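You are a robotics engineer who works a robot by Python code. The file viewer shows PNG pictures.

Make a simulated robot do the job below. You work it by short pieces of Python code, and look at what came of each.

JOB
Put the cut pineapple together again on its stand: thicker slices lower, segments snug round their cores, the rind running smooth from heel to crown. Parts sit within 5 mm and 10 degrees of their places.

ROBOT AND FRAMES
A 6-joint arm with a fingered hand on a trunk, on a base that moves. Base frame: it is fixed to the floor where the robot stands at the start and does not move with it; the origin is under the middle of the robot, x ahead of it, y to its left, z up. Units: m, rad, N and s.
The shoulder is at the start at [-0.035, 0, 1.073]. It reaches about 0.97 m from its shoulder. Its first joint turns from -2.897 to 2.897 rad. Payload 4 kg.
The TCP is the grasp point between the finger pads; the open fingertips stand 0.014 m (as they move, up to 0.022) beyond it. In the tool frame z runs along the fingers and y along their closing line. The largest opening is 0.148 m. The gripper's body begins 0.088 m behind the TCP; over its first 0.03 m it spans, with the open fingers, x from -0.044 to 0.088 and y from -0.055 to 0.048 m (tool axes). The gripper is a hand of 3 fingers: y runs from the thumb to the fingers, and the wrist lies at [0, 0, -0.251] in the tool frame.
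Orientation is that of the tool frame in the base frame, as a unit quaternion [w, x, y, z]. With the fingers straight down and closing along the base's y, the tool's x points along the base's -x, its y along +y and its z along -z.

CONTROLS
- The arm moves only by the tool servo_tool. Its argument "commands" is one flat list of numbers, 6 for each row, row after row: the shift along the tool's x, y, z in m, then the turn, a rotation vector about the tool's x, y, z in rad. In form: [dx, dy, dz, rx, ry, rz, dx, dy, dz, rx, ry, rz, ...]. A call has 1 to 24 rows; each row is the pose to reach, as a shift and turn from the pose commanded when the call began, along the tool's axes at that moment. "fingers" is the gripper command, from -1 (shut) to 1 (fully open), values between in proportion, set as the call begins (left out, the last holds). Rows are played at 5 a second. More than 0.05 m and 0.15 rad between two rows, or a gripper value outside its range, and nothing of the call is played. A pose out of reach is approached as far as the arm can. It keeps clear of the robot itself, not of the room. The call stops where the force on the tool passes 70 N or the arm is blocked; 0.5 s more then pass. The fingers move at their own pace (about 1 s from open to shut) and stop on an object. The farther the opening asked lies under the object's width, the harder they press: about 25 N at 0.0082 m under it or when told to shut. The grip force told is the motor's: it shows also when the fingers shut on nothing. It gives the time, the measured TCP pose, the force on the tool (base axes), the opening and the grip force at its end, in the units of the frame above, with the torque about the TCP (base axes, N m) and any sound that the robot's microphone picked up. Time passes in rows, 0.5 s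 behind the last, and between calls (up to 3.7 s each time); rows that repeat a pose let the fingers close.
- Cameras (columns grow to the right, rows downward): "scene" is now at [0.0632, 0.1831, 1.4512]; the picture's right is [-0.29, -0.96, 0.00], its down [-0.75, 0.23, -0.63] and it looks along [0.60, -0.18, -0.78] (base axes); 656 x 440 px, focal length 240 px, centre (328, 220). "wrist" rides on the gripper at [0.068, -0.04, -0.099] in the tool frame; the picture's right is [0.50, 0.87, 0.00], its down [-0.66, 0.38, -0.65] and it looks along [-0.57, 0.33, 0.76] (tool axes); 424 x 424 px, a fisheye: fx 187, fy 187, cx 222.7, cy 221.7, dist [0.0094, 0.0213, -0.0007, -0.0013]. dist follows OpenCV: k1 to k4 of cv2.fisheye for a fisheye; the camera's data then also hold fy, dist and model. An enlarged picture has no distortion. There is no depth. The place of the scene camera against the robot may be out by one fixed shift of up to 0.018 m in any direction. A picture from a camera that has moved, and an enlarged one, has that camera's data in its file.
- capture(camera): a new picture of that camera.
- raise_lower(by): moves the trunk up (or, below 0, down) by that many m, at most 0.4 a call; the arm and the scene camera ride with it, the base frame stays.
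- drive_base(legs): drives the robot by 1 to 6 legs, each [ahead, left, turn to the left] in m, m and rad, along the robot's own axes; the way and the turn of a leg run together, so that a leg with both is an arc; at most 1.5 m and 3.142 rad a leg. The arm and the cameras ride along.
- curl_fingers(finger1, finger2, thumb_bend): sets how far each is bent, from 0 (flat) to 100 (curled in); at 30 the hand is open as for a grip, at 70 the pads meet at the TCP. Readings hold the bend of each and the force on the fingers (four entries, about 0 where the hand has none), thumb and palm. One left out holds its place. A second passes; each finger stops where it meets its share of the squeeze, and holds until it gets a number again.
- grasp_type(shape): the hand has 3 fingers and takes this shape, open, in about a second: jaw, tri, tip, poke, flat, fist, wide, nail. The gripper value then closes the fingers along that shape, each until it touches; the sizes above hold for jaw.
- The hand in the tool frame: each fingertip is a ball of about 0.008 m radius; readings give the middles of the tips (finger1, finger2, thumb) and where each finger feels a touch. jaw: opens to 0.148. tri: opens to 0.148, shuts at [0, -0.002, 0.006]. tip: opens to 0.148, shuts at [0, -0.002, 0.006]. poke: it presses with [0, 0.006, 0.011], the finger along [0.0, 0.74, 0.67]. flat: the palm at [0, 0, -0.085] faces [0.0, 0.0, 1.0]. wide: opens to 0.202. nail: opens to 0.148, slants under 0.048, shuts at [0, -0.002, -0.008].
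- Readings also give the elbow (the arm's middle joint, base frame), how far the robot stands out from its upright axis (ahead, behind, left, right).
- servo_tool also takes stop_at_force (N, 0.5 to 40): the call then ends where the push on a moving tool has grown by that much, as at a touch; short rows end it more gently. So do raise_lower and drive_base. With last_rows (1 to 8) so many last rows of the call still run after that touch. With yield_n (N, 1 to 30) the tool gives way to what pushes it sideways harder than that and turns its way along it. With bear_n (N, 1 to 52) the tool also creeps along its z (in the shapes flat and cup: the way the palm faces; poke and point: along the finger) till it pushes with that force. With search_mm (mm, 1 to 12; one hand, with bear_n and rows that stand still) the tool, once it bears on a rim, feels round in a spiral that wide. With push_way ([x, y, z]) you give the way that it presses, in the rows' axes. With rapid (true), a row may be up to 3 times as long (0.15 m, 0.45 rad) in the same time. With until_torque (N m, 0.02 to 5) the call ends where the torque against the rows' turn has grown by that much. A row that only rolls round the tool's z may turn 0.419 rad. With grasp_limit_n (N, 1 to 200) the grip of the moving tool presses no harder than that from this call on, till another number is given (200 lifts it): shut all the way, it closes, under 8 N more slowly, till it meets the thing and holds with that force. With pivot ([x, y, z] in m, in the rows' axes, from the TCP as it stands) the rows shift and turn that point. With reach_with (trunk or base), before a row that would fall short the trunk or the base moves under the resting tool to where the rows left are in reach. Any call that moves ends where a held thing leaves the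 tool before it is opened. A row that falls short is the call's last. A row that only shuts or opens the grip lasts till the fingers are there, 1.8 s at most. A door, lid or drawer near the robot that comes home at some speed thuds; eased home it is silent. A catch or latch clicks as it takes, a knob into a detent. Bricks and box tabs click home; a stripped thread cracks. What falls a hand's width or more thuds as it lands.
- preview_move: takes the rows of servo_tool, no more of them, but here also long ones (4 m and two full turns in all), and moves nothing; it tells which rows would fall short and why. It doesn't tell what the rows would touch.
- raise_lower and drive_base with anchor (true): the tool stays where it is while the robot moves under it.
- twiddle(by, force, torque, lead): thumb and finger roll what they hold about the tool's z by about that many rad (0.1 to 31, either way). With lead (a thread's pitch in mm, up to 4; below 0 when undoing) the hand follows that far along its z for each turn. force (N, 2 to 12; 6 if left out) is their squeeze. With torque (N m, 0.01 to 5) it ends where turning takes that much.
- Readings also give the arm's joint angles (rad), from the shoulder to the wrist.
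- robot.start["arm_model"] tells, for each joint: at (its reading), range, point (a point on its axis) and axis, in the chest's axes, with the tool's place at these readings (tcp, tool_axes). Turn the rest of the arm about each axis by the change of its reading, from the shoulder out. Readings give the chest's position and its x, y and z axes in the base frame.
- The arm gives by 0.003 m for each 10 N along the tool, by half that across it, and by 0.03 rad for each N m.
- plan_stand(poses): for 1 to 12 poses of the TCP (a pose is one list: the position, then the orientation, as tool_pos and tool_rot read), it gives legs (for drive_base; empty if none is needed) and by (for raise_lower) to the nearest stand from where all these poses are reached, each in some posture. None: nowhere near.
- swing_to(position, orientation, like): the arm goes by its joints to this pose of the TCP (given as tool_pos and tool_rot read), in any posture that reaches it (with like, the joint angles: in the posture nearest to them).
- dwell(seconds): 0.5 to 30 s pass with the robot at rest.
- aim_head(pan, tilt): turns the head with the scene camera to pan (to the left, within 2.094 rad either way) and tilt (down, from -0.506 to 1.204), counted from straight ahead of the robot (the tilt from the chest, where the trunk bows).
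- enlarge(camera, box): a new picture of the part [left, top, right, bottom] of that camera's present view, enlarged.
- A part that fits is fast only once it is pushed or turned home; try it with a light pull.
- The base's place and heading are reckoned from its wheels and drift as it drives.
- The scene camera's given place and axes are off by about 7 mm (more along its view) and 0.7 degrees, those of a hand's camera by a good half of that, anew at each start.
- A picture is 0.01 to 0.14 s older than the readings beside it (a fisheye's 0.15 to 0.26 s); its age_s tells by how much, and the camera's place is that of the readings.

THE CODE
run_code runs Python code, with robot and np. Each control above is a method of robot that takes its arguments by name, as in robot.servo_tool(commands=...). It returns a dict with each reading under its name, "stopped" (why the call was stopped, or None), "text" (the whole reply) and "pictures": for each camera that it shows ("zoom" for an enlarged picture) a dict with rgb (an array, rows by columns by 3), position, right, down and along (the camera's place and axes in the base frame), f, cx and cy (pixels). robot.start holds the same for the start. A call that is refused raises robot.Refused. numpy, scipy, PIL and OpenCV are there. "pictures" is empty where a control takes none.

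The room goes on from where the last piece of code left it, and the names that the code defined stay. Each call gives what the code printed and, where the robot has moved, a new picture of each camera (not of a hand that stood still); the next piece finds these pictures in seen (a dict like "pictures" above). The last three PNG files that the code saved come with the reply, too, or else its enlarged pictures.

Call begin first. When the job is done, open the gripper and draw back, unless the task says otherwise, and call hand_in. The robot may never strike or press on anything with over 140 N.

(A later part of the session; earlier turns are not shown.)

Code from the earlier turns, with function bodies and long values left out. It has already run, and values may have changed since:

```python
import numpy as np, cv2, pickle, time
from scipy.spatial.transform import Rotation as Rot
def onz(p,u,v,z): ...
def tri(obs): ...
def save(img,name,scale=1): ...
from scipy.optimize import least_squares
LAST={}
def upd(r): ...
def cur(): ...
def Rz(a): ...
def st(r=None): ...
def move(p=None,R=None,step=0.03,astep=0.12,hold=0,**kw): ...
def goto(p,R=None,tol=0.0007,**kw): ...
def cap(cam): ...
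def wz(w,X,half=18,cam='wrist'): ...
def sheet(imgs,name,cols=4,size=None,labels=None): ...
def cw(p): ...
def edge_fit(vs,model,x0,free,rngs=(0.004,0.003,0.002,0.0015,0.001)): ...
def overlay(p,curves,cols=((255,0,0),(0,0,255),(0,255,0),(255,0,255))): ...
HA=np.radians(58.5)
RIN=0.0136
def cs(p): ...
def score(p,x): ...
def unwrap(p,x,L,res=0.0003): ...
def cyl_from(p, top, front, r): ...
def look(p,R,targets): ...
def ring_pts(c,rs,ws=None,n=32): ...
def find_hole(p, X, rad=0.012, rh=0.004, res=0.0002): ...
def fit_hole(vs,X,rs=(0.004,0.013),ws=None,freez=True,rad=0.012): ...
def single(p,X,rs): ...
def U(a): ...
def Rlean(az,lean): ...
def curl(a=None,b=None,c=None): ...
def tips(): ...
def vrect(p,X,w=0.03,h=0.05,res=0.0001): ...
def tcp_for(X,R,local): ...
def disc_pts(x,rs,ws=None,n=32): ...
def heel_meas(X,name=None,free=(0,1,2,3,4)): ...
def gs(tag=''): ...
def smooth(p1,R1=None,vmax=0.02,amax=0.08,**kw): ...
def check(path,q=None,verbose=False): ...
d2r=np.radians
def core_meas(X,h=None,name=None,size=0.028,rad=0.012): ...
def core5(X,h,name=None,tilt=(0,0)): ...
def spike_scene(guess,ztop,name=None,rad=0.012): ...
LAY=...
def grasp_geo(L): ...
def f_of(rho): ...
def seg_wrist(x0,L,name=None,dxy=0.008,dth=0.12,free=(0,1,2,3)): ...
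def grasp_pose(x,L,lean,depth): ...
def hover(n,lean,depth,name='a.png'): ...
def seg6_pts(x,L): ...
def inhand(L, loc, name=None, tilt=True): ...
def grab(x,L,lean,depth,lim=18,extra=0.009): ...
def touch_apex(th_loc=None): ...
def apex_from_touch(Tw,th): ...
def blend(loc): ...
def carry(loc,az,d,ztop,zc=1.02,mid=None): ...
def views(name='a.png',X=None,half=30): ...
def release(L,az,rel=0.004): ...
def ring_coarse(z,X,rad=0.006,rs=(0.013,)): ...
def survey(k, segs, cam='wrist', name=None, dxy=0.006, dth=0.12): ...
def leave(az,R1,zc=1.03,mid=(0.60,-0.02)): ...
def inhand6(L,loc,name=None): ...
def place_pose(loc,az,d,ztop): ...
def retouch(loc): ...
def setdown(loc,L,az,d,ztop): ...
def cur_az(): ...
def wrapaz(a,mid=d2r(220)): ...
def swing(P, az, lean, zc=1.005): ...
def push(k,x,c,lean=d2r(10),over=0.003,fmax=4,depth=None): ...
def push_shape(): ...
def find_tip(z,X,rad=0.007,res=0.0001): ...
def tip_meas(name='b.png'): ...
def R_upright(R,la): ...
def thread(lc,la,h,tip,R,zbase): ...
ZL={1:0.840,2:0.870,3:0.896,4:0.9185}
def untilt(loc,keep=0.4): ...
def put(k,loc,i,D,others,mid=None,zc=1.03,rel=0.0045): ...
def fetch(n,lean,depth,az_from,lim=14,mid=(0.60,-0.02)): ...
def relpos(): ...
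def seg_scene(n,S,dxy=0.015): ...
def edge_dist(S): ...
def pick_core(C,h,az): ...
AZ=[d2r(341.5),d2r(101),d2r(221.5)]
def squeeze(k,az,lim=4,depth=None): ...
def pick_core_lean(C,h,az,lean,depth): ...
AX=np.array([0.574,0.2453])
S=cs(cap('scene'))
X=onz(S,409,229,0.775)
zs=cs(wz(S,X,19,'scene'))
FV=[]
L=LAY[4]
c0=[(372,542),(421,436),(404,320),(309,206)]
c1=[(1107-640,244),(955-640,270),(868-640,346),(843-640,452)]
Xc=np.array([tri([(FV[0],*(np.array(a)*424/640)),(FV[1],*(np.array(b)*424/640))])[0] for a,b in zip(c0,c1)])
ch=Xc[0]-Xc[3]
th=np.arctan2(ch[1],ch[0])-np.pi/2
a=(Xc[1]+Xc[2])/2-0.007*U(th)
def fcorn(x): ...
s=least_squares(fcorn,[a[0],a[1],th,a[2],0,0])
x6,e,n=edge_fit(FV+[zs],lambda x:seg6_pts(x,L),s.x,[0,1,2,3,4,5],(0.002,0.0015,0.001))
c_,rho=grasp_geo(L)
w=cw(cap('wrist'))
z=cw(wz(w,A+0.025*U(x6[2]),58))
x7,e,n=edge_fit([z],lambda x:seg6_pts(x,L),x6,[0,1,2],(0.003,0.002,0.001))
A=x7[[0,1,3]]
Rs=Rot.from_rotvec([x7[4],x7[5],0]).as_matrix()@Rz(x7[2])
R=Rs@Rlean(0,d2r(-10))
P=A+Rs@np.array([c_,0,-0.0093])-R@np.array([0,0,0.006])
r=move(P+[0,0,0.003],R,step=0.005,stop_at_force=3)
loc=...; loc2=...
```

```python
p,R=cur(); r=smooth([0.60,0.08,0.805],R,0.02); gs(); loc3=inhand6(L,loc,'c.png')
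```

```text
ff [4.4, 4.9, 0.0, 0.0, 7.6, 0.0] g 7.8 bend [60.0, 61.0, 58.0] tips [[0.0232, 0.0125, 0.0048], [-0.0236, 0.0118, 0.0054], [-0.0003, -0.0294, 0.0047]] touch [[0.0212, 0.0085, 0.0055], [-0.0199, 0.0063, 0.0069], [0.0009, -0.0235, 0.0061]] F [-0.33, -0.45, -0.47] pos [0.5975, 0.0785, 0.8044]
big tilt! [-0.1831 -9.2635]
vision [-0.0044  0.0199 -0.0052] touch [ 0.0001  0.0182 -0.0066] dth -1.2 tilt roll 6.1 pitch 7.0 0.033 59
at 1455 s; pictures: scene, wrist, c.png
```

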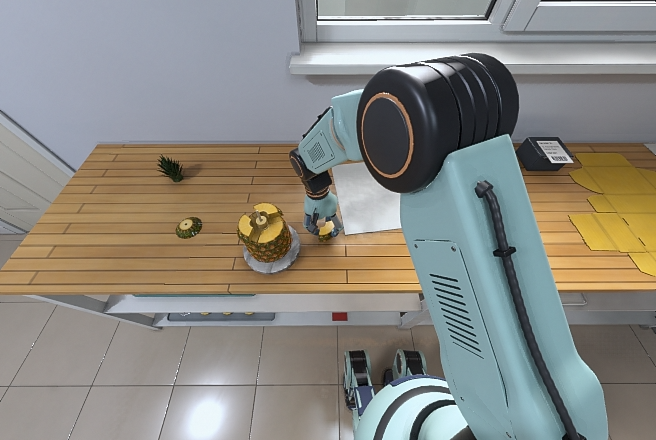

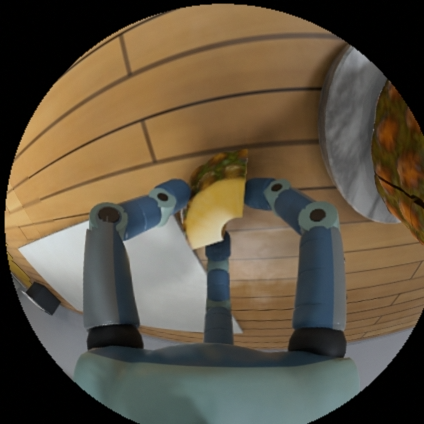

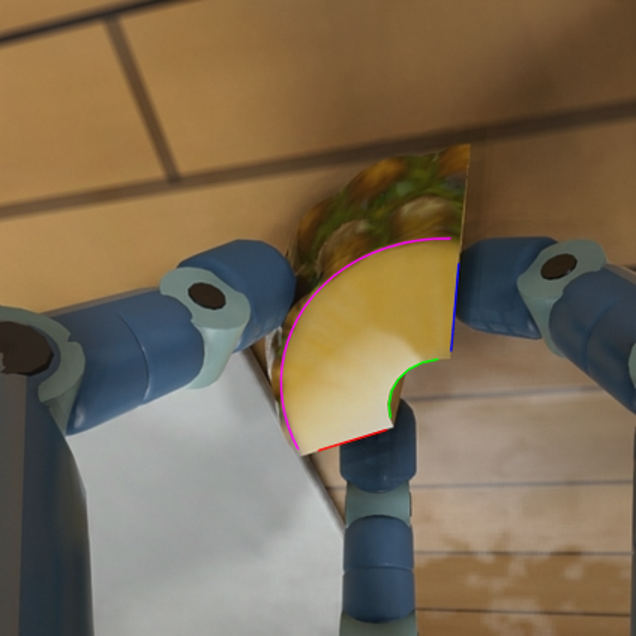

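```python
print(st())
```

```text
stop: None pos [0.5975, 0.0785, 0.8045] q [-0.034, 0.409, 0.908, -0.078] F [0.5, 0.2, -0.4] T [0.0, 0.0, 0.04] w 0.0425 g 7.9 ff [4.4, 4.8, 0.0, 0.0, 7.6, 0.0] J [-0.469, 0.686, 0.0, 1.611, -0.19, 0.859, -0.255] base [0.1438, -0.0779, -0.133]
None
at 1455 s; pictures: none, as the robot has not moved
```

```python
gs('now')
w=cw(cap('wrist')); S=cs(cap('scene'))
p,R=cur()
z=cs(wz(S,np.r_[AX,0.88],50,'scene'))
save(w['rgb'],'a.png',1.5) if True else None
z2=cs(wz(S,p,45,'scene'))
save(z['rgb'],'b.png',1); save(z2['rgb'],'c.png',1)
print(loc,loc2,loc3)
print(touch_apex()[0])
```

```text
now ff [4.4, 4.8, 0.0, 0.1, 7.6, 0.0] g 8.1 bend [60.0, 61.0, 58.0] tips [[0.0232, 0.0125, 0.0048], [-0.0236, 0.0118, 0.0054], [-0.0003, -0.0294, 0.0047]] touch [[0.0211, 0.0072, 0.0062], [-0.0201, 0.0071, 0.0071], [0.0007, -0.0244, 0.0054]] F [0.19, 0.21, -0.17] pos [0.5975, 0.0785, 0.8045]
(array([ 0.0009,  0.021 , -0.007 ]), array([[ 0.0041, -1.    , -0.0007],
       [-0.9844, -0.0039, -0.176 ],
       [ 0.1759,  0.0014, -0.9844]])) (array([ 0.0002,  0.018 , -0.0065]), array([[ 0.0304, -0.9983,  0.0491],
       [-0.984 , -0.0385, -0.1737],
       [ 0.1753, -0.043 , -0.9836]])) (array([ 0.0001,  0.0182, -0.0066]), array([[ 0.0258, -0.9997, -0.0021],
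       [-0.9852, -0.0251, -0.1696],
       [ 0.1695,  0.0064, -0.9855]]))
[[ 0.0209  0.0074  0.0062]
 [-0.0198  0.0073  0.0075]
 [ 0.0007 -0.0239  0.0064]]
at 1457 s; pictures: scene, wrist, a.png, b.png, c.png
```

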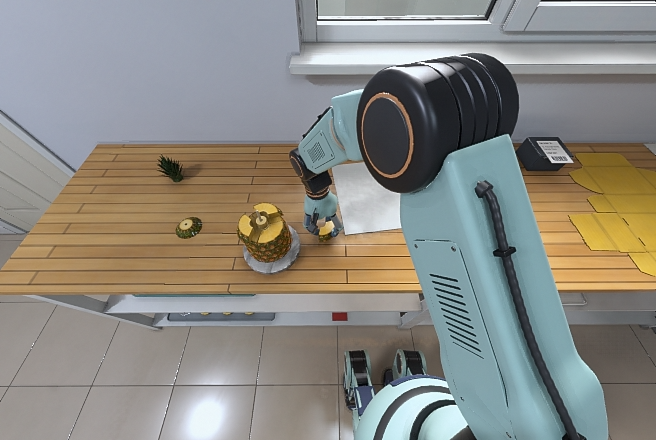

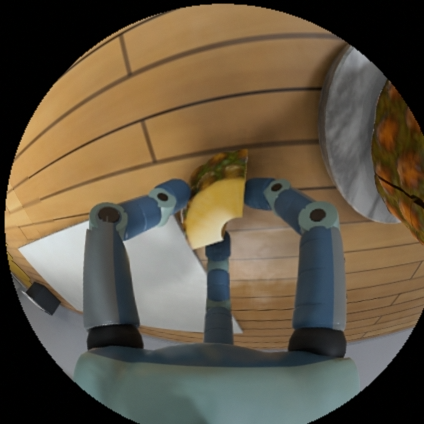

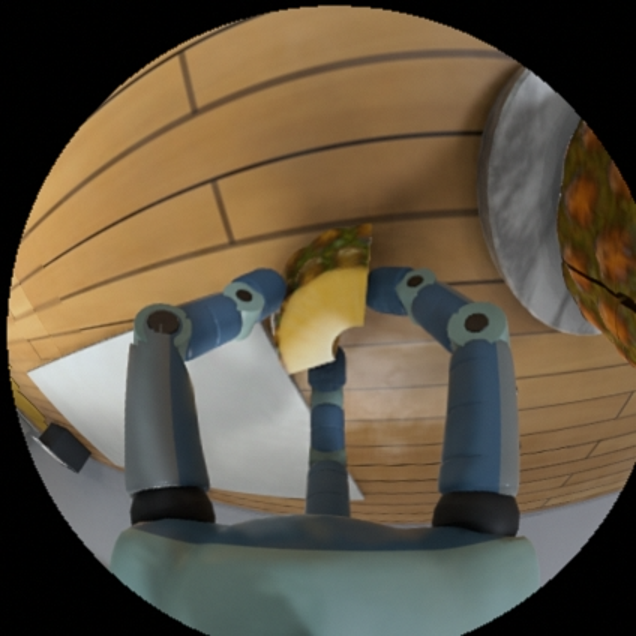

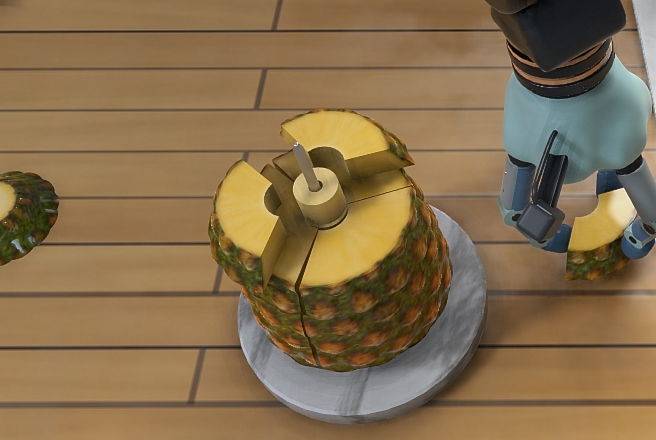

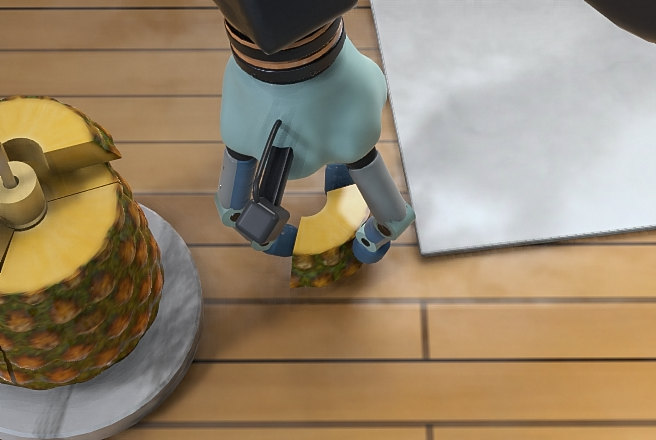

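```python
locu=untilt(loc2)
r=carry(locu,AZ[2],(0.0165,0.001),ZL[4],mid=[0.56,0.10,0.97],zc=0.975)
print(r['stopped'])
gs('x'); views('a.png')
```

```text
to [0.5715 0.0712 0.9   ] err 0.0000 J6 0.88..0.99 elbow 1.65..1.71 J5 -0.17 J7 -0.27..-0.26
to [0.56 0.1  0.97] err 0.0000 J6 1.04..1.15 elbow 1.64..1.69 J5 -0.14 J7 -0.26..-0.24
to [0.5342 0.2097 0.975 ] err 0.0000 J6 1.17..1.22 elbow 1.51..1.62 J5 -0.12 J7 -0.19..-0.05
to [0.5342 0.2097 0.9646] err 0.0000 J6 1.20..1.20 elbow 1.53..1.53 J5 -0.12 J7 -0.05..-0.05
to [0.548  0.2213 0.9146] err 0.0000 J6 1.13..1.16 elbow 1.49..1.51 J5 -0.13 J7 -0.05..-0.05
above ff [5.0, 4.7, 0.0, 0.1, 8.0, 0.0] g 7.8 bend [60.0, 61.0, 58.0] tips [[0.0239, 0.0127, 0.0051], [-0.0238, 0.0114, 0.0044], [-0.0003, -0.0294, 0.0047]] touch [[0.0212, 0.0072, 0.0063], [-0.0202, 0.0069, 0.0064], [0.0009, -0.0233, 0.0058]] F [-0.14, 0.1, -0.44] pos [0.5488, 0.2209, 0.9208]
None
x ff [5.0, 4.7, 0.0, 0.1, 8.0, 0.0] g 8.2 bend [60.0, 61.0, 58.0] tips [[0.0239, 0.0127, 0.0051], [-0.0238, 0.0114, 0.0044], [-0.0003, -0.0294, 0.0047]] touch [[0.0205, 0.0071, 0.005], [-0.0192, 0.0075, 0.0058], [0.0008, -0.0236, 0.0065]] F [-0.17, 0.01, -0.51] pos [0.5488, 0.221, 0.9208]
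at 1469 s; pictures: scene, wrist, a.png
```

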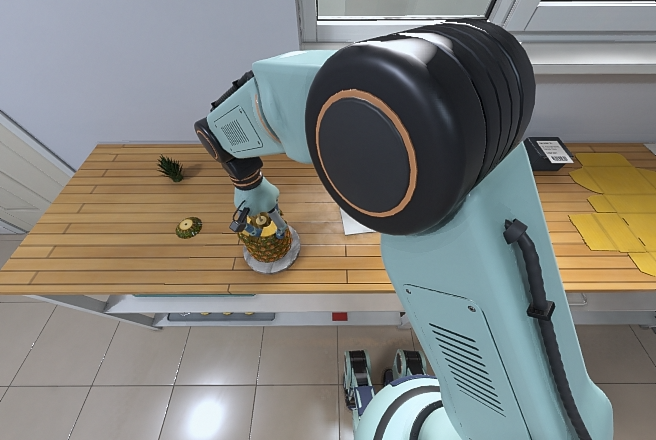

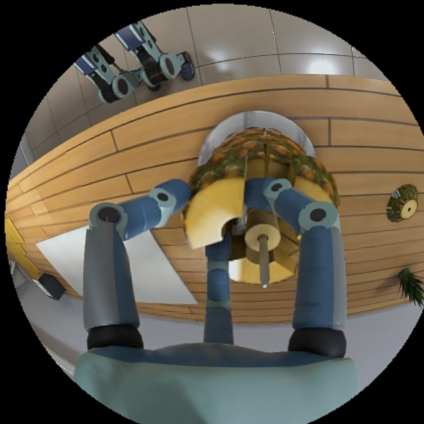

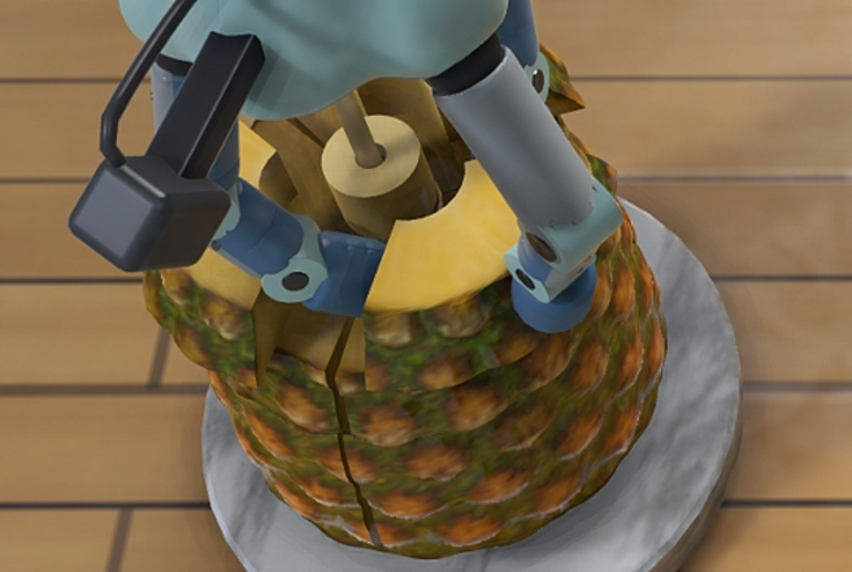

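```python
L=LAY[4]; D=(0.0165,0.001)
locu2,dz=setdown(locu,L,AZ[2],D,ZL[4])
views('a.png')
if abs(dz)<0.004:
    r=release(L,AZ[2],0.004)
    if not r['stopped']:
        res=survey(4,[(d2r(338),0.014),(d2r(102.4),0.016),(AZ[2],0.0155)],'wrist','b.png')
```

```text
retouch shift mm [ 0.1359 -0.8826]
pre ff [5.0, 5.0, 0.0, 0.0, 8.0, 0.1] g 7.8 bend [60.0, 61.0, 58.0] tips [[0.0239, 0.0127, 0.0051], [-0.0238, 0.0114, 0.0044], [-0.0003, -0.0294, 0.0047]] touch [[0.0212, 0.0068, 0.0065], [-0.0203, 0.0078, 0.0057], [0.0013, -0.0241, 0.0057]] F [0.19, -0.06, -0.47] pos [0.5477, 0.2216, 0.9196]
STOPPED: stopped in row 6: the force on the tool changed by as much as was asked; the commanded pose now lies on the row's line, as far along as the tool got
down ff [4.5, 4.4, 0.1, 0.1, 7.3, 0.0] g 7.9 bend [60.0, 61.0, 58.0] tips [[0.0221, 0.0112, 0.0049], [-0.0223, 0.0118, 0.0056], [-0.0005, -0.0272, 0.0041]] touch [[0.0219, 0.0077, 0.0087], [-0.0214, 0.007, 0.009], [0.0, -0.023, 0.0043]] F [0.1, 0.26, 0.8] pos [0.5497, 0.2228, 0.9144]
apex z -0.0002250741133991152 radial/lateral 0.014699633399403477 0.001750418938887474
released ff [0.1, 0.2, 0.1, 0.1, 0.2, 0.0] g 0.1 bend [57.0, 58.0, 57.0] tips [[0.0267, 0.0151, 0.0053], [-0.0265, 0.0129, 0.0051], [-0.0003, -0.0295, 0.0038]] touch None F [-0.34, 0.06, 0.12] pos [0.5496, 0.2228, 0.9142]
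wrist core [0.5756 0.2458] vs AX [1.5988 0.537 ]
  az 347.8  radial 17.6 lateral -2.7  (e 0.02 n 59)
  az 93.9  radial 18.7 lateral 5.8  (e 0.05 n 59)
  az 221.9  radial 15.5 lateral -1.2  (e 0.06 n 59)
at 1481 s; pictures: scene, wrist, a.png, b.png
```

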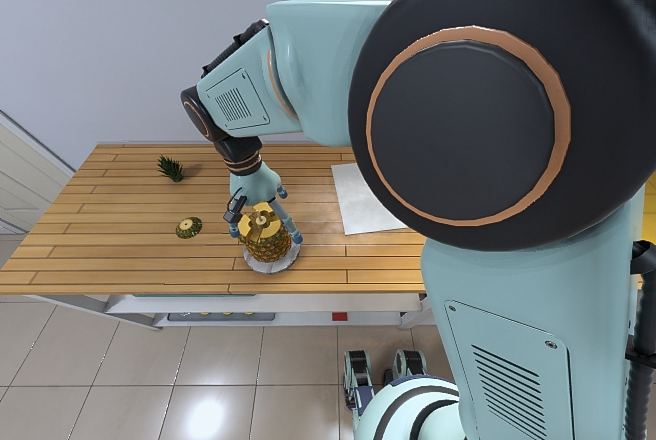

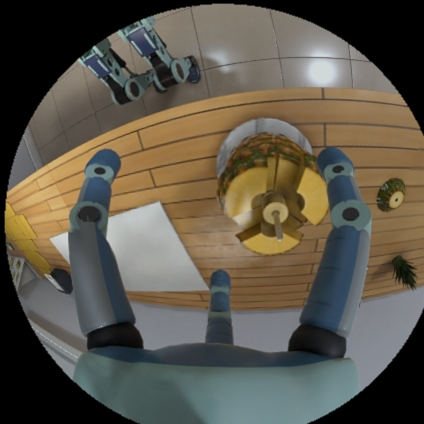

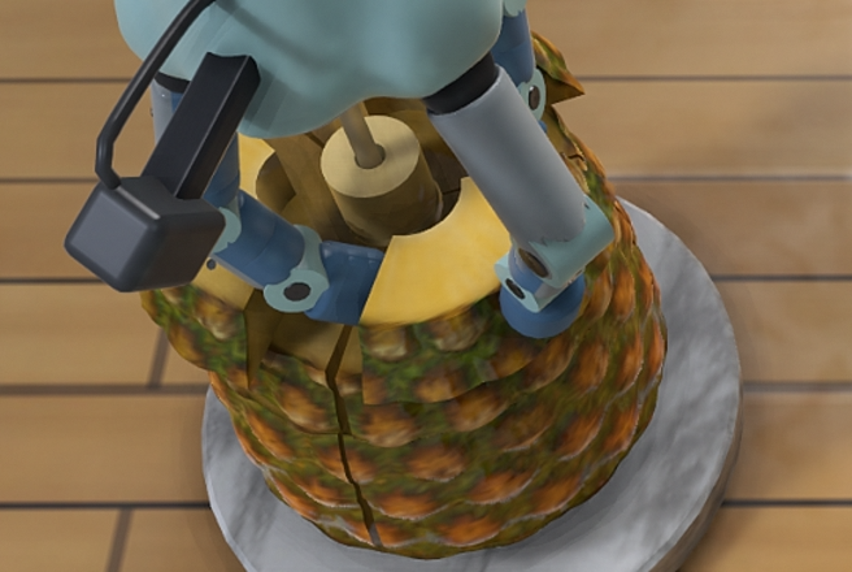

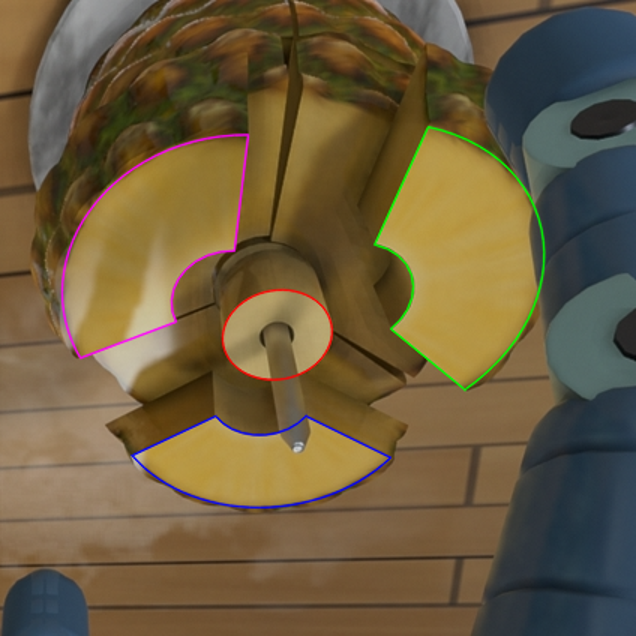

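```python
c,o=res
p,R=cur(); move(p+0.02*U(AZ[2])+[0,0,0.01],R,step=0.01)
push(4,o[2],c,over=0.0,depth=0.0105)
res2=survey(4,[(o[0][2],0.0176),(o[1][2],0.0187),(o[2][2],0.002)],'wrist','b.png')
```

```text
Traceback (most recent call last):
  File "code119", line 3, in <module>
    push(4,o[2],c,over=0.0,depth=0.0105)
    ~~~~^^^^^^^^^^^^^^^^^^^^^^^^^^^^^^^^
  File "code66", line 17, in push
    push_shape()
    ~~~~~~~~~~^^
  File "code68", line 6, in push_shape
    t=LAST['fingertips']; assert abs(-t[2][1]-0.030)<0.005 and t[0][0]>0.088 and t[1][0]<-0.088,t
                                 ^^^^^^^^^^^^^^^^^^^^^^^^^^^^^^^^^^^^^^^^^^^^^^^^^^^^^^^^^^^^^^
AssertionError: [[0.0813, 0.0468, -0.0027], [-0.0822, 0.0474, -0.0026], [-0.0004, -0.0308, 0.0047]]
at 1489 s; pictures: scene, wrist
```

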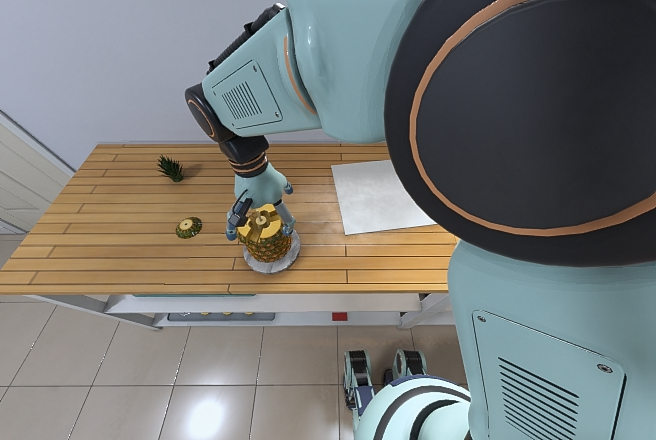

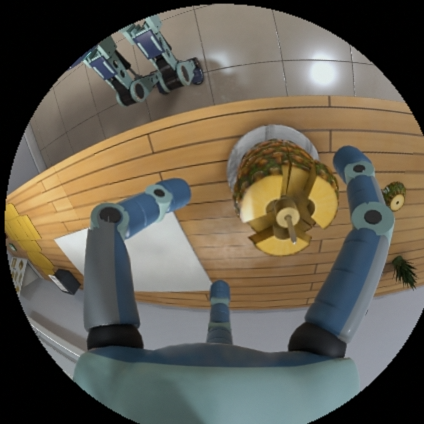

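```python
upd(robot.dwell(seconds=2)); gs('wait')
push(4,o[2],c,over=0.0,depth=0.0105)
res2=survey(4,[(o[0][2],0.0176),(o[1][2],0.0187),(o[2][2],0.002)],'wrist','b.png')
```

```text
wait ff [0.0, 0.1, 0.0, 0.1, 0.0, 0.0] g 0.0 bend [5.0, 3.0, 35.0] tips [[0.0948, 0.0549, -0.0123], [-0.0959, 0.0546, -0.0114], [-0.0004, -0.0308, 0.0047]] touch None F [-0.19, 0.1, 0.31] pos [0.5157, 0.1955, 0.9882]
pushed ff [0.0, 0.1, 0.0, 0.0, 1.0, 0.0] g 0.3 bend [5.0, 4.0, 35.0] tips [[0.0948, 0.0549, -0.0123], [-0.0959, 0.0546, -0.0114], [-0.0003, -0.0314, 0.0059]] touch [None, None, [-0.0001, -0.026, 0.0103]] F [-0.76, -0.54, 0.42] pos [0.5581, 0.2298, 0.9183]
thumb r 0.05200185167976343 z -0.011048299411582918
wrist core [0.5739 0.2462] vs AX [-0.0536  0.9288]
  az 347.9  radial 17.6 lateral -3.1  (e 0.04 n 58)
  az 94.2  radial 18.0 lateral 5.5  (e 0.03 n 59)
  az 223.9  radial -1.1 lateral 0.4  (e 0.05 n 59)
at 1503 s; pictures: scene, wrist, b.png
```

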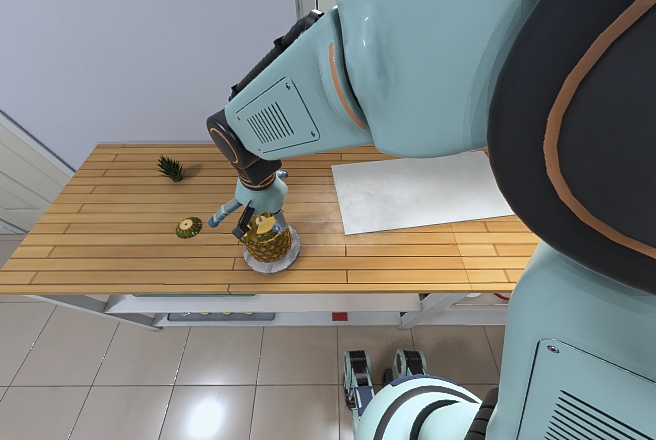

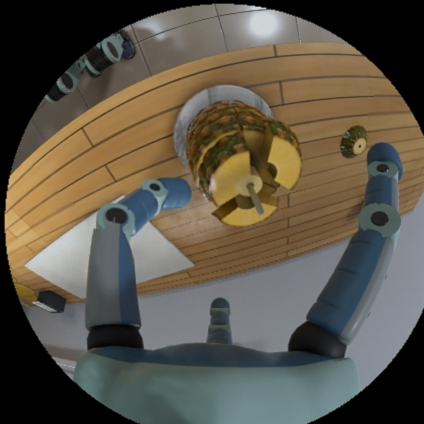

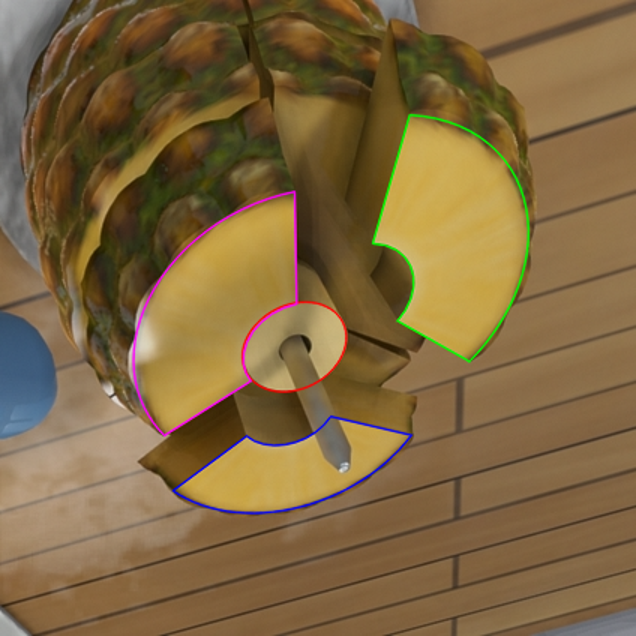

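```python
c,o=res2
print(np.degrees(wrapaz(cur_az())), np.degrees(wrapaz(d2r(339))), np.degrees(wrapaz(d2r(108))))
push(4,o[0],c,over=-0.001,depth=0.0105)
res3=survey(4,[(o[0][2],0.002),(o[1][2],0.018),(o[2][2],0.0)],'wrist','b.png')
```

```text
217.71233687174745 339.0 108.0
pushed ff [0.0, 0.1, 0.0, 0.0, 0.2, 0.1] g 0.1 bend [5.0, 4.0, 35.0] tips [[0.0948, 0.0549, -0.0123], [-0.0959, 0.0546, -0.0114], [0.0002, -0.0299, 0.0054]] touch None F [0.26, -0.17, -0.07] pos [0.6003, 0.243, 0.9157]
thumb r 0.054293574538131814 z -0.012758574732966266
wrist core [0.5736 0.2468] vs AX [-0.4377  1.4669]
  az 346.5  radial -1.3 lateral 0.4  (e 0.07 n 59)
  az 94.2  radial 17.7 lateral 4.3  (e 0.05 n 57)
  az 225.5  radial -1.1 lateral -0.5  (e 0.06 n 59)
at 1520 s; pictures: scene, wrist, b.png
```

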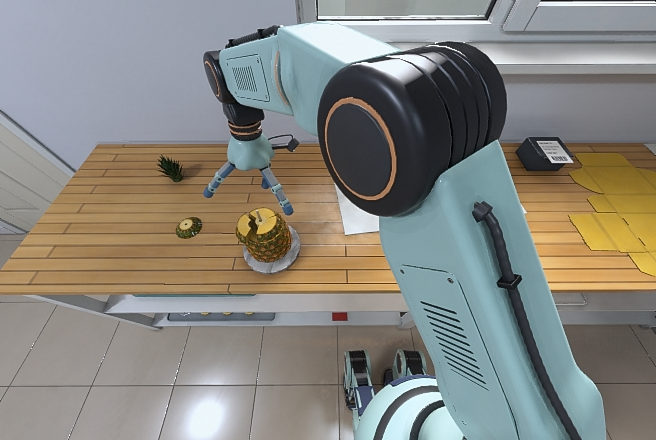

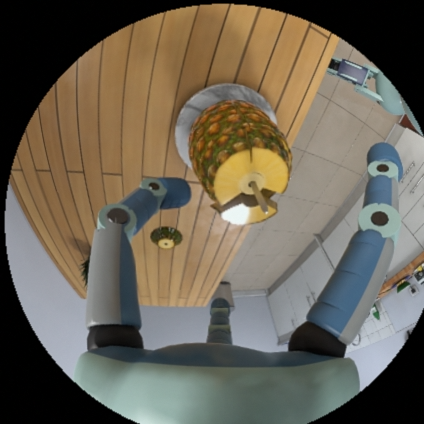

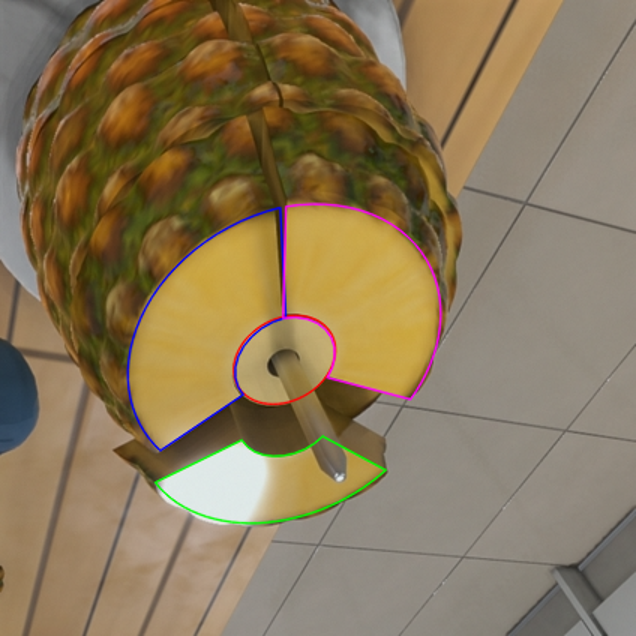

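```python
c,o=res3
push(4,o[1],c,over=-0.001,depth=0.0105)
res4=survey(4,[(o[0][2],0.0),(d2r(103),0.002),(o[2][2],0.0)],'wrist','b.png')
```

```text
pushed ff [0.0, 0.1, 0.0, 0.0, 0.3, 0.0] g 0.5 bend [5.0, 4.0, 35.0] tips [[0.0948, 0.0549, -0.0123], [-0.0959, 0.0546, -0.0114], [0.0002, -0.0299, 0.0054]] touch None F [0.1, 0.39, 0.11] pos [0.5716, 0.2716, 0.9192]
thumb r 0.05457341105684799 z -0.009354872017292903
wrist core [0.5747 0.2462] vs AX [0.7012 0.9046]
  az 344.1  radial 0.5 lateral 1.7  (e 0.13 n 55)
  az 105.6  radial -0.5 lateral -2.0  (e 0.07 n 58)
  az 226.0  radial -2.2 lateral -0.3  (e 0.06 n 57)
at 1543 s; pictures: scene, wrist, b.png
```

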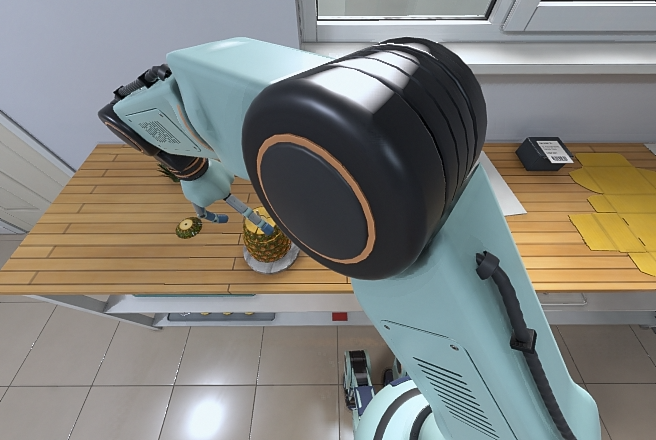

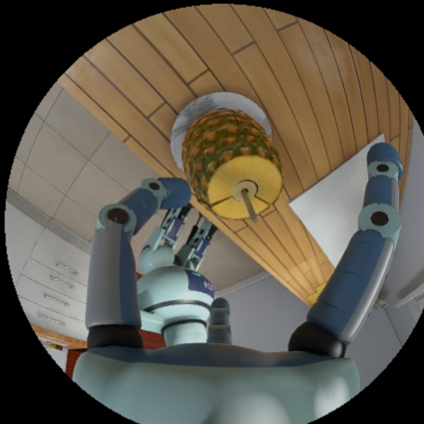

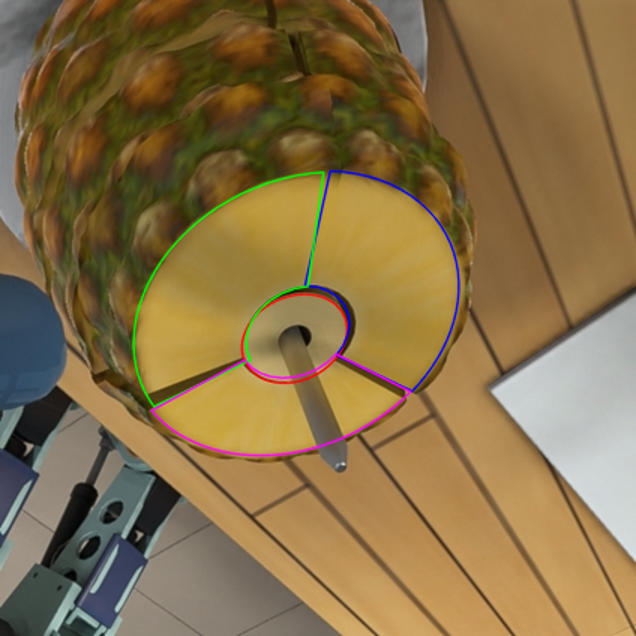

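```python
print(LAY[4])
p,R=cur(); smooth(np.r_[p[:2],1.0],R,0.03)
squeeze(4,d2r(105),lim=4,depth=0.0105)
p,R=cur(); smooth(np.r_[AX+0.03*U(d2r(105))[:2],1.0],Rlean(d2r(105),0),0.03)
res5=survey(4,[(d2r(345),0.0),(d2r(105),0.0),(d2r(225),0.0)],'wrist','b.png')
```

```text
{'h': 0.022, 'Rt': 0.0405, 'Rb': 0.0505, 'Rm': 0.0455}
squeezed ff [3.9, 3.8, 0.0, 0.0, 1.7, 0.1] g 4.0 bend [51.0, 50.0, 48.0] tips [[0.0389, 0.0216, 0.0049], [-0.0388, 0.0218, 0.0056], [0.0, -0.0478, 0.0065]] touch [[0.0376, 0.02, 0.0104], [-0.0382, 0.0239, 0.0105], [0.0001, -0.0457, 0.0076]] F [0.5, -2.02, 9.46] pos [0.5753, 0.2466, 0.9172]
wrist core [0.5753 0.2503] vs AX [1.2828 5.0178]
  az 337.9  radial -1.5 lateral -1.3  (e 0.11 n 59)
  az 97.6  radial -1.8 lateral -0.0  (e 0.11 n 59)
  az 219.1  radial -0.2 lateral -2.4  (e 0.12 n 57)
at 1566 s; pictures: scene, wrist, b.png
```

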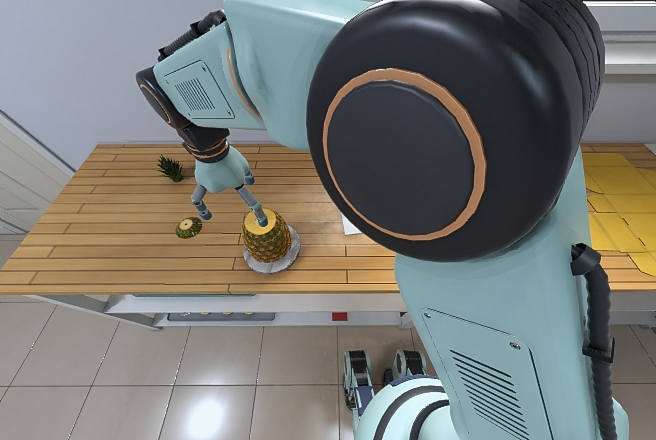

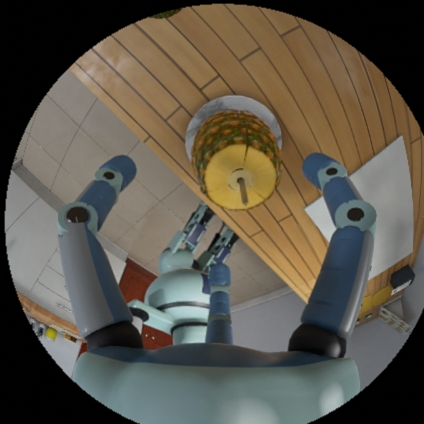

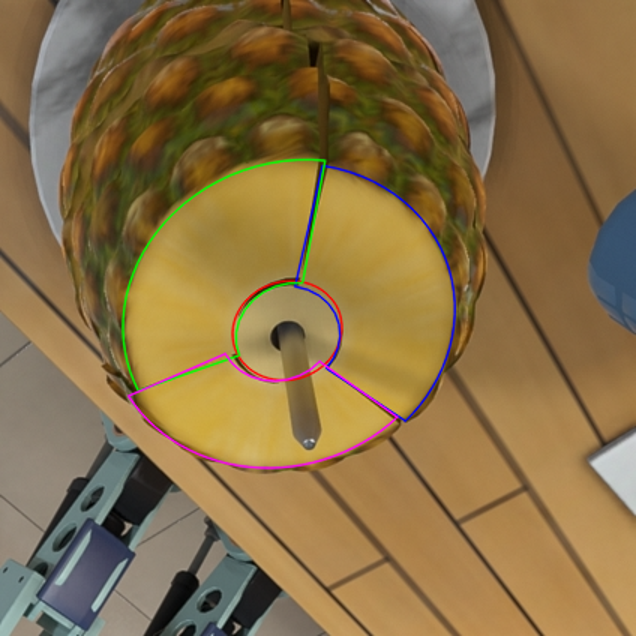

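```python
import os; print(os.listdir('.'))
p,R=cur(); smooth(np.r_[p[:2],1.04],R,0.04)
smooth(np.r_[0.56,0.17,1.04],Rlean(d2r(150),0),0.04,0.14)
t,ts=tip_meas('b.png')
z=views('a.png',np.r_[AX,0.87],40)
```

```text
['now.json', '.link', 'lib3.py', '.new', 'a.png', 'lib4.py', '.mark', 'c.png', '.shown', 'lib.py', 'lib2.py', 'printed.txt', 'lib5.py', 'pics', 'b.png']
tip wrist [0.5727 0.2467 0.9624] scene [0.5726 0.2452 0.9624]
at 1569 s; pictures: scene, wrist, b.png, a.png
```

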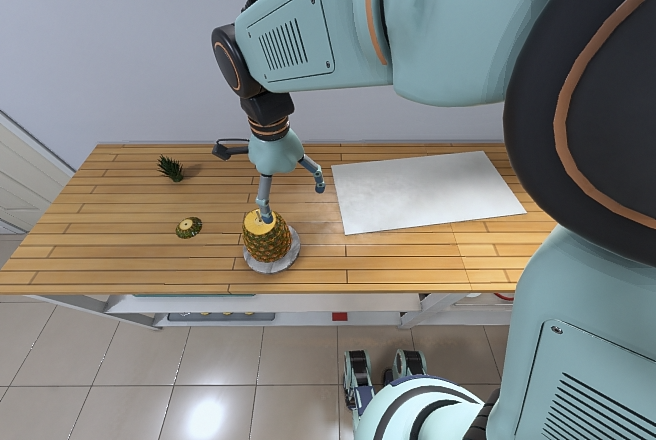

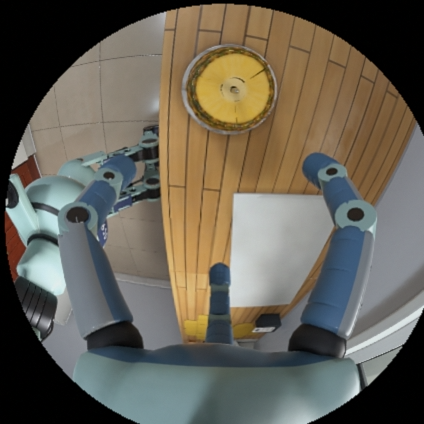

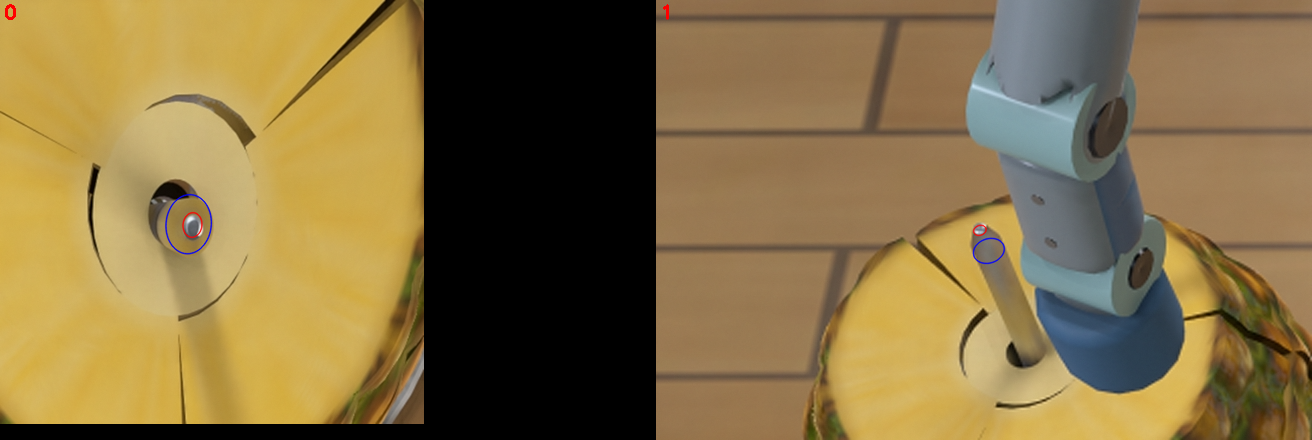

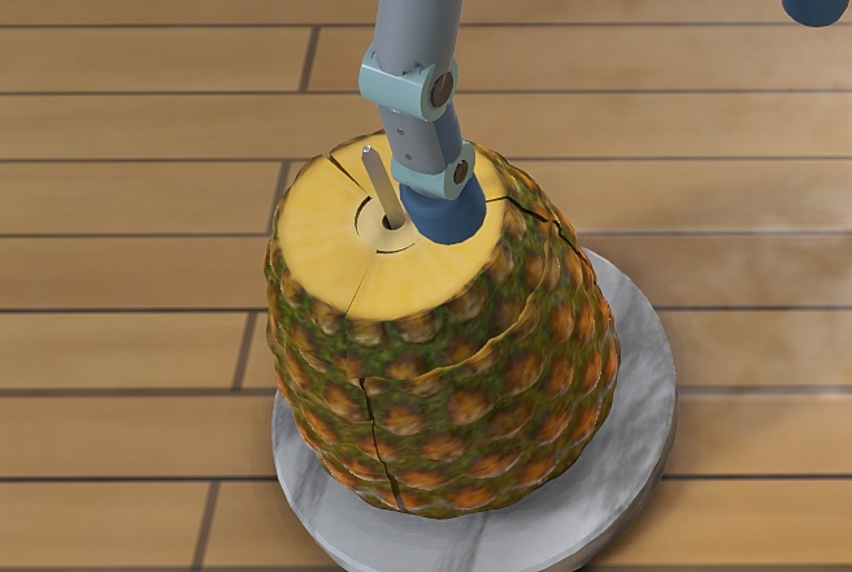

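```python
p,R=cur(); smooth(np.r_[0.54,0.10,1.07],Rlean(d2r(170),0),0.04,0.14)
r=upd(robot.drive_base(legs=[[0,0.42,0]])); print(r['stopped']); st()
S=cs(cap('scene'))
for nm,X in (('a.png',[0.6875,0.511,0.77]),('b.png',[0.91,0.585,0.80]),('c.png',np.r_[AX,0.87])):
    z=cs(wz(S,np.array(X),26 if nm!='c.png' else 45,'scene')); save(z['rgb'],nm,1.3)
```

```text
None
stop: None pos [0.5983, 0.5206, 1.0698] q [0.002, 0.766, 0.643, -0.002] F [0.2, 0.5, 0.9] T [0.01, 0.01, 0.04] w 0.1257 g 0.0 ff [0.0, 0.1, 0.0, 0.0, 0.0, 0.0] J [-0.579, 0.124, 0.0, 1.705, -0.106, 1.173, 0.656] base [0.2, 0.3378, -0.134]
at 1574 s; pictures: scene, wrist, a.png, b.png, c.png
```

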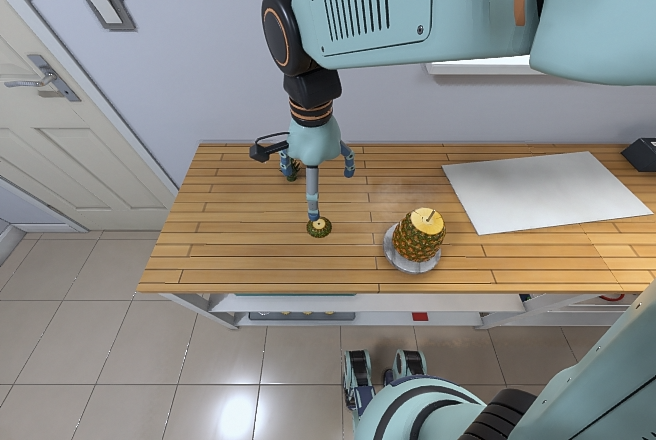

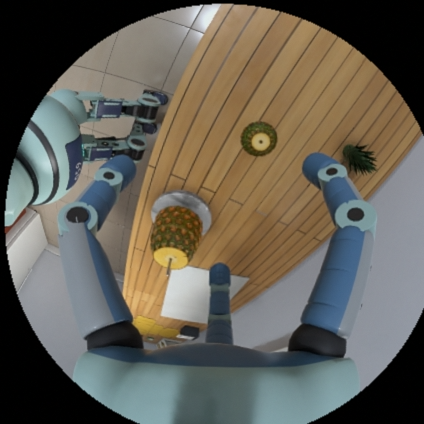

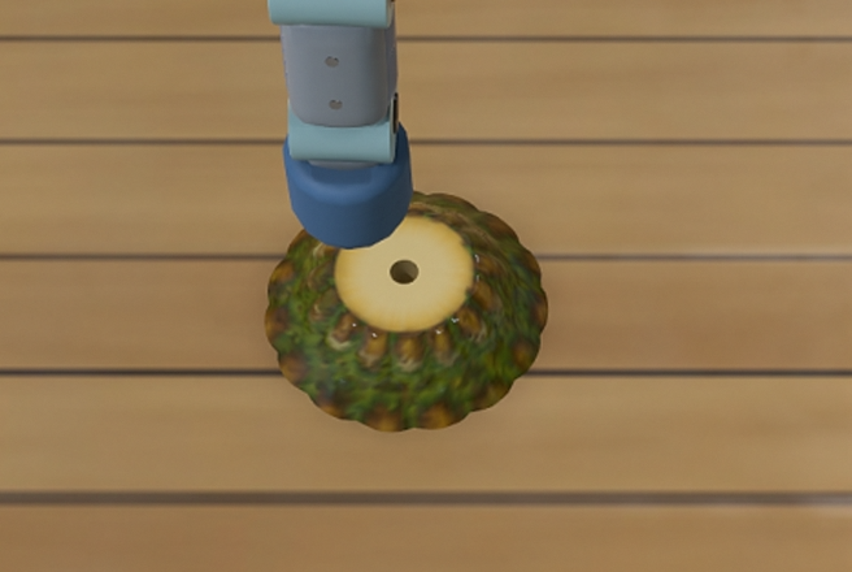

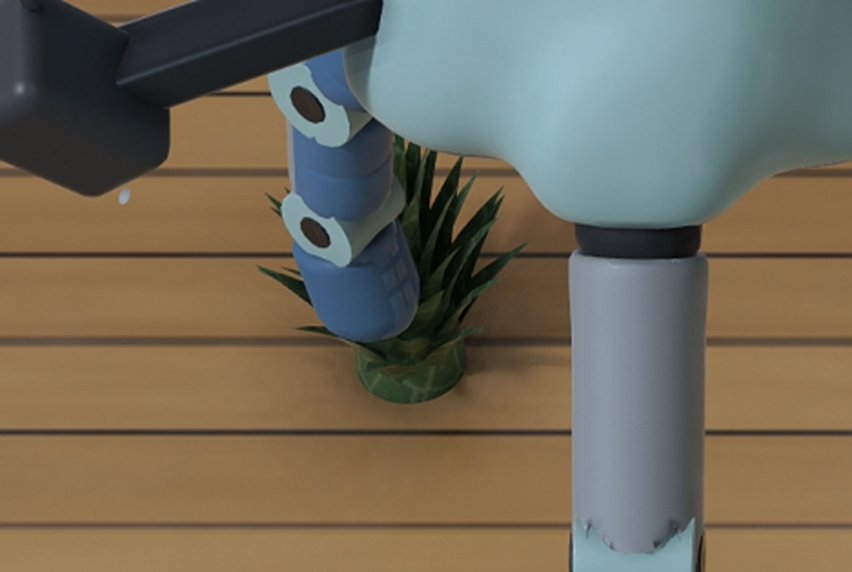

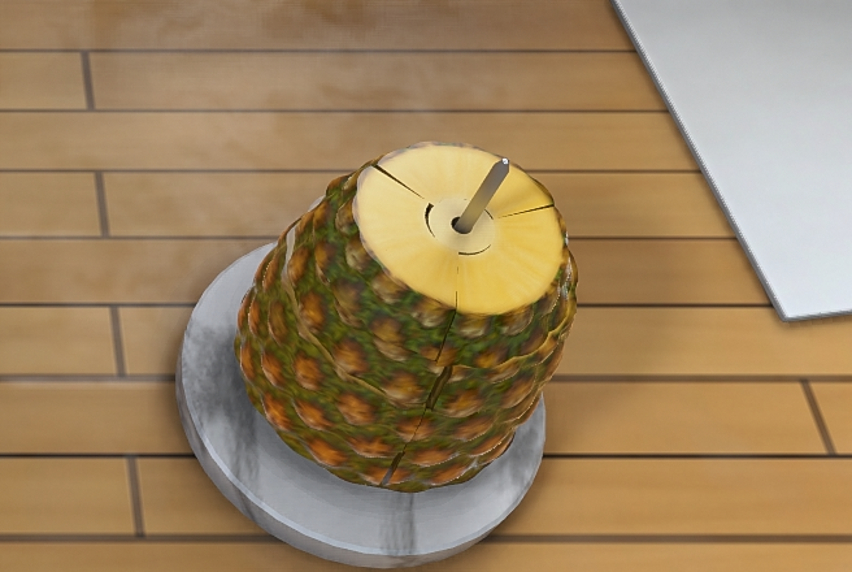

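```python
CAP=np.array([0.6875,0.511,0.78]); VC=[]
move(hold=3,fingers=1)
for az,dz,off in ((170,0.85,0.0),(110,0.85,0.0),(250,0.85,0.0)):
    R=Rlean(d2r(az),0); P=np.r_[CAP[:2],dz]
    check([(P,R)])
    smooth(P,R,0.04,0.14); look(P,R,[(CAP,0.05,VC)])
print(len(VC))
x=fit_hole(VC,CAP,rs=(0.004,0.020))
print(x)
sheet([v['rgb'] for v in VC],'a.png',3)
```

```text
to [0.6875 0.511  0.85  ] err 0.0000 J6 0.77..1.11 elbow 1.63..1.73 J5 -0.11 J7 0.56..0.64
to [0.6875 0.511  0.85  ] err 0.0000 J6 0.77..0.77 elbow 1.63..1.63 J5 -0.11 J7 0.71..1.61
to [0.6875 0.511  0.85  ] err 0.0000 J6 0.77..0.77 elbow 1.63..1.63 J5 -0.11 J7 -0.83..1.47
3
(array([0.6869, 0.5155, 0.7788]), np.float64(0.16247061007675956), 183)
at 1592 s; pictures: scene, wrist, a.png
```

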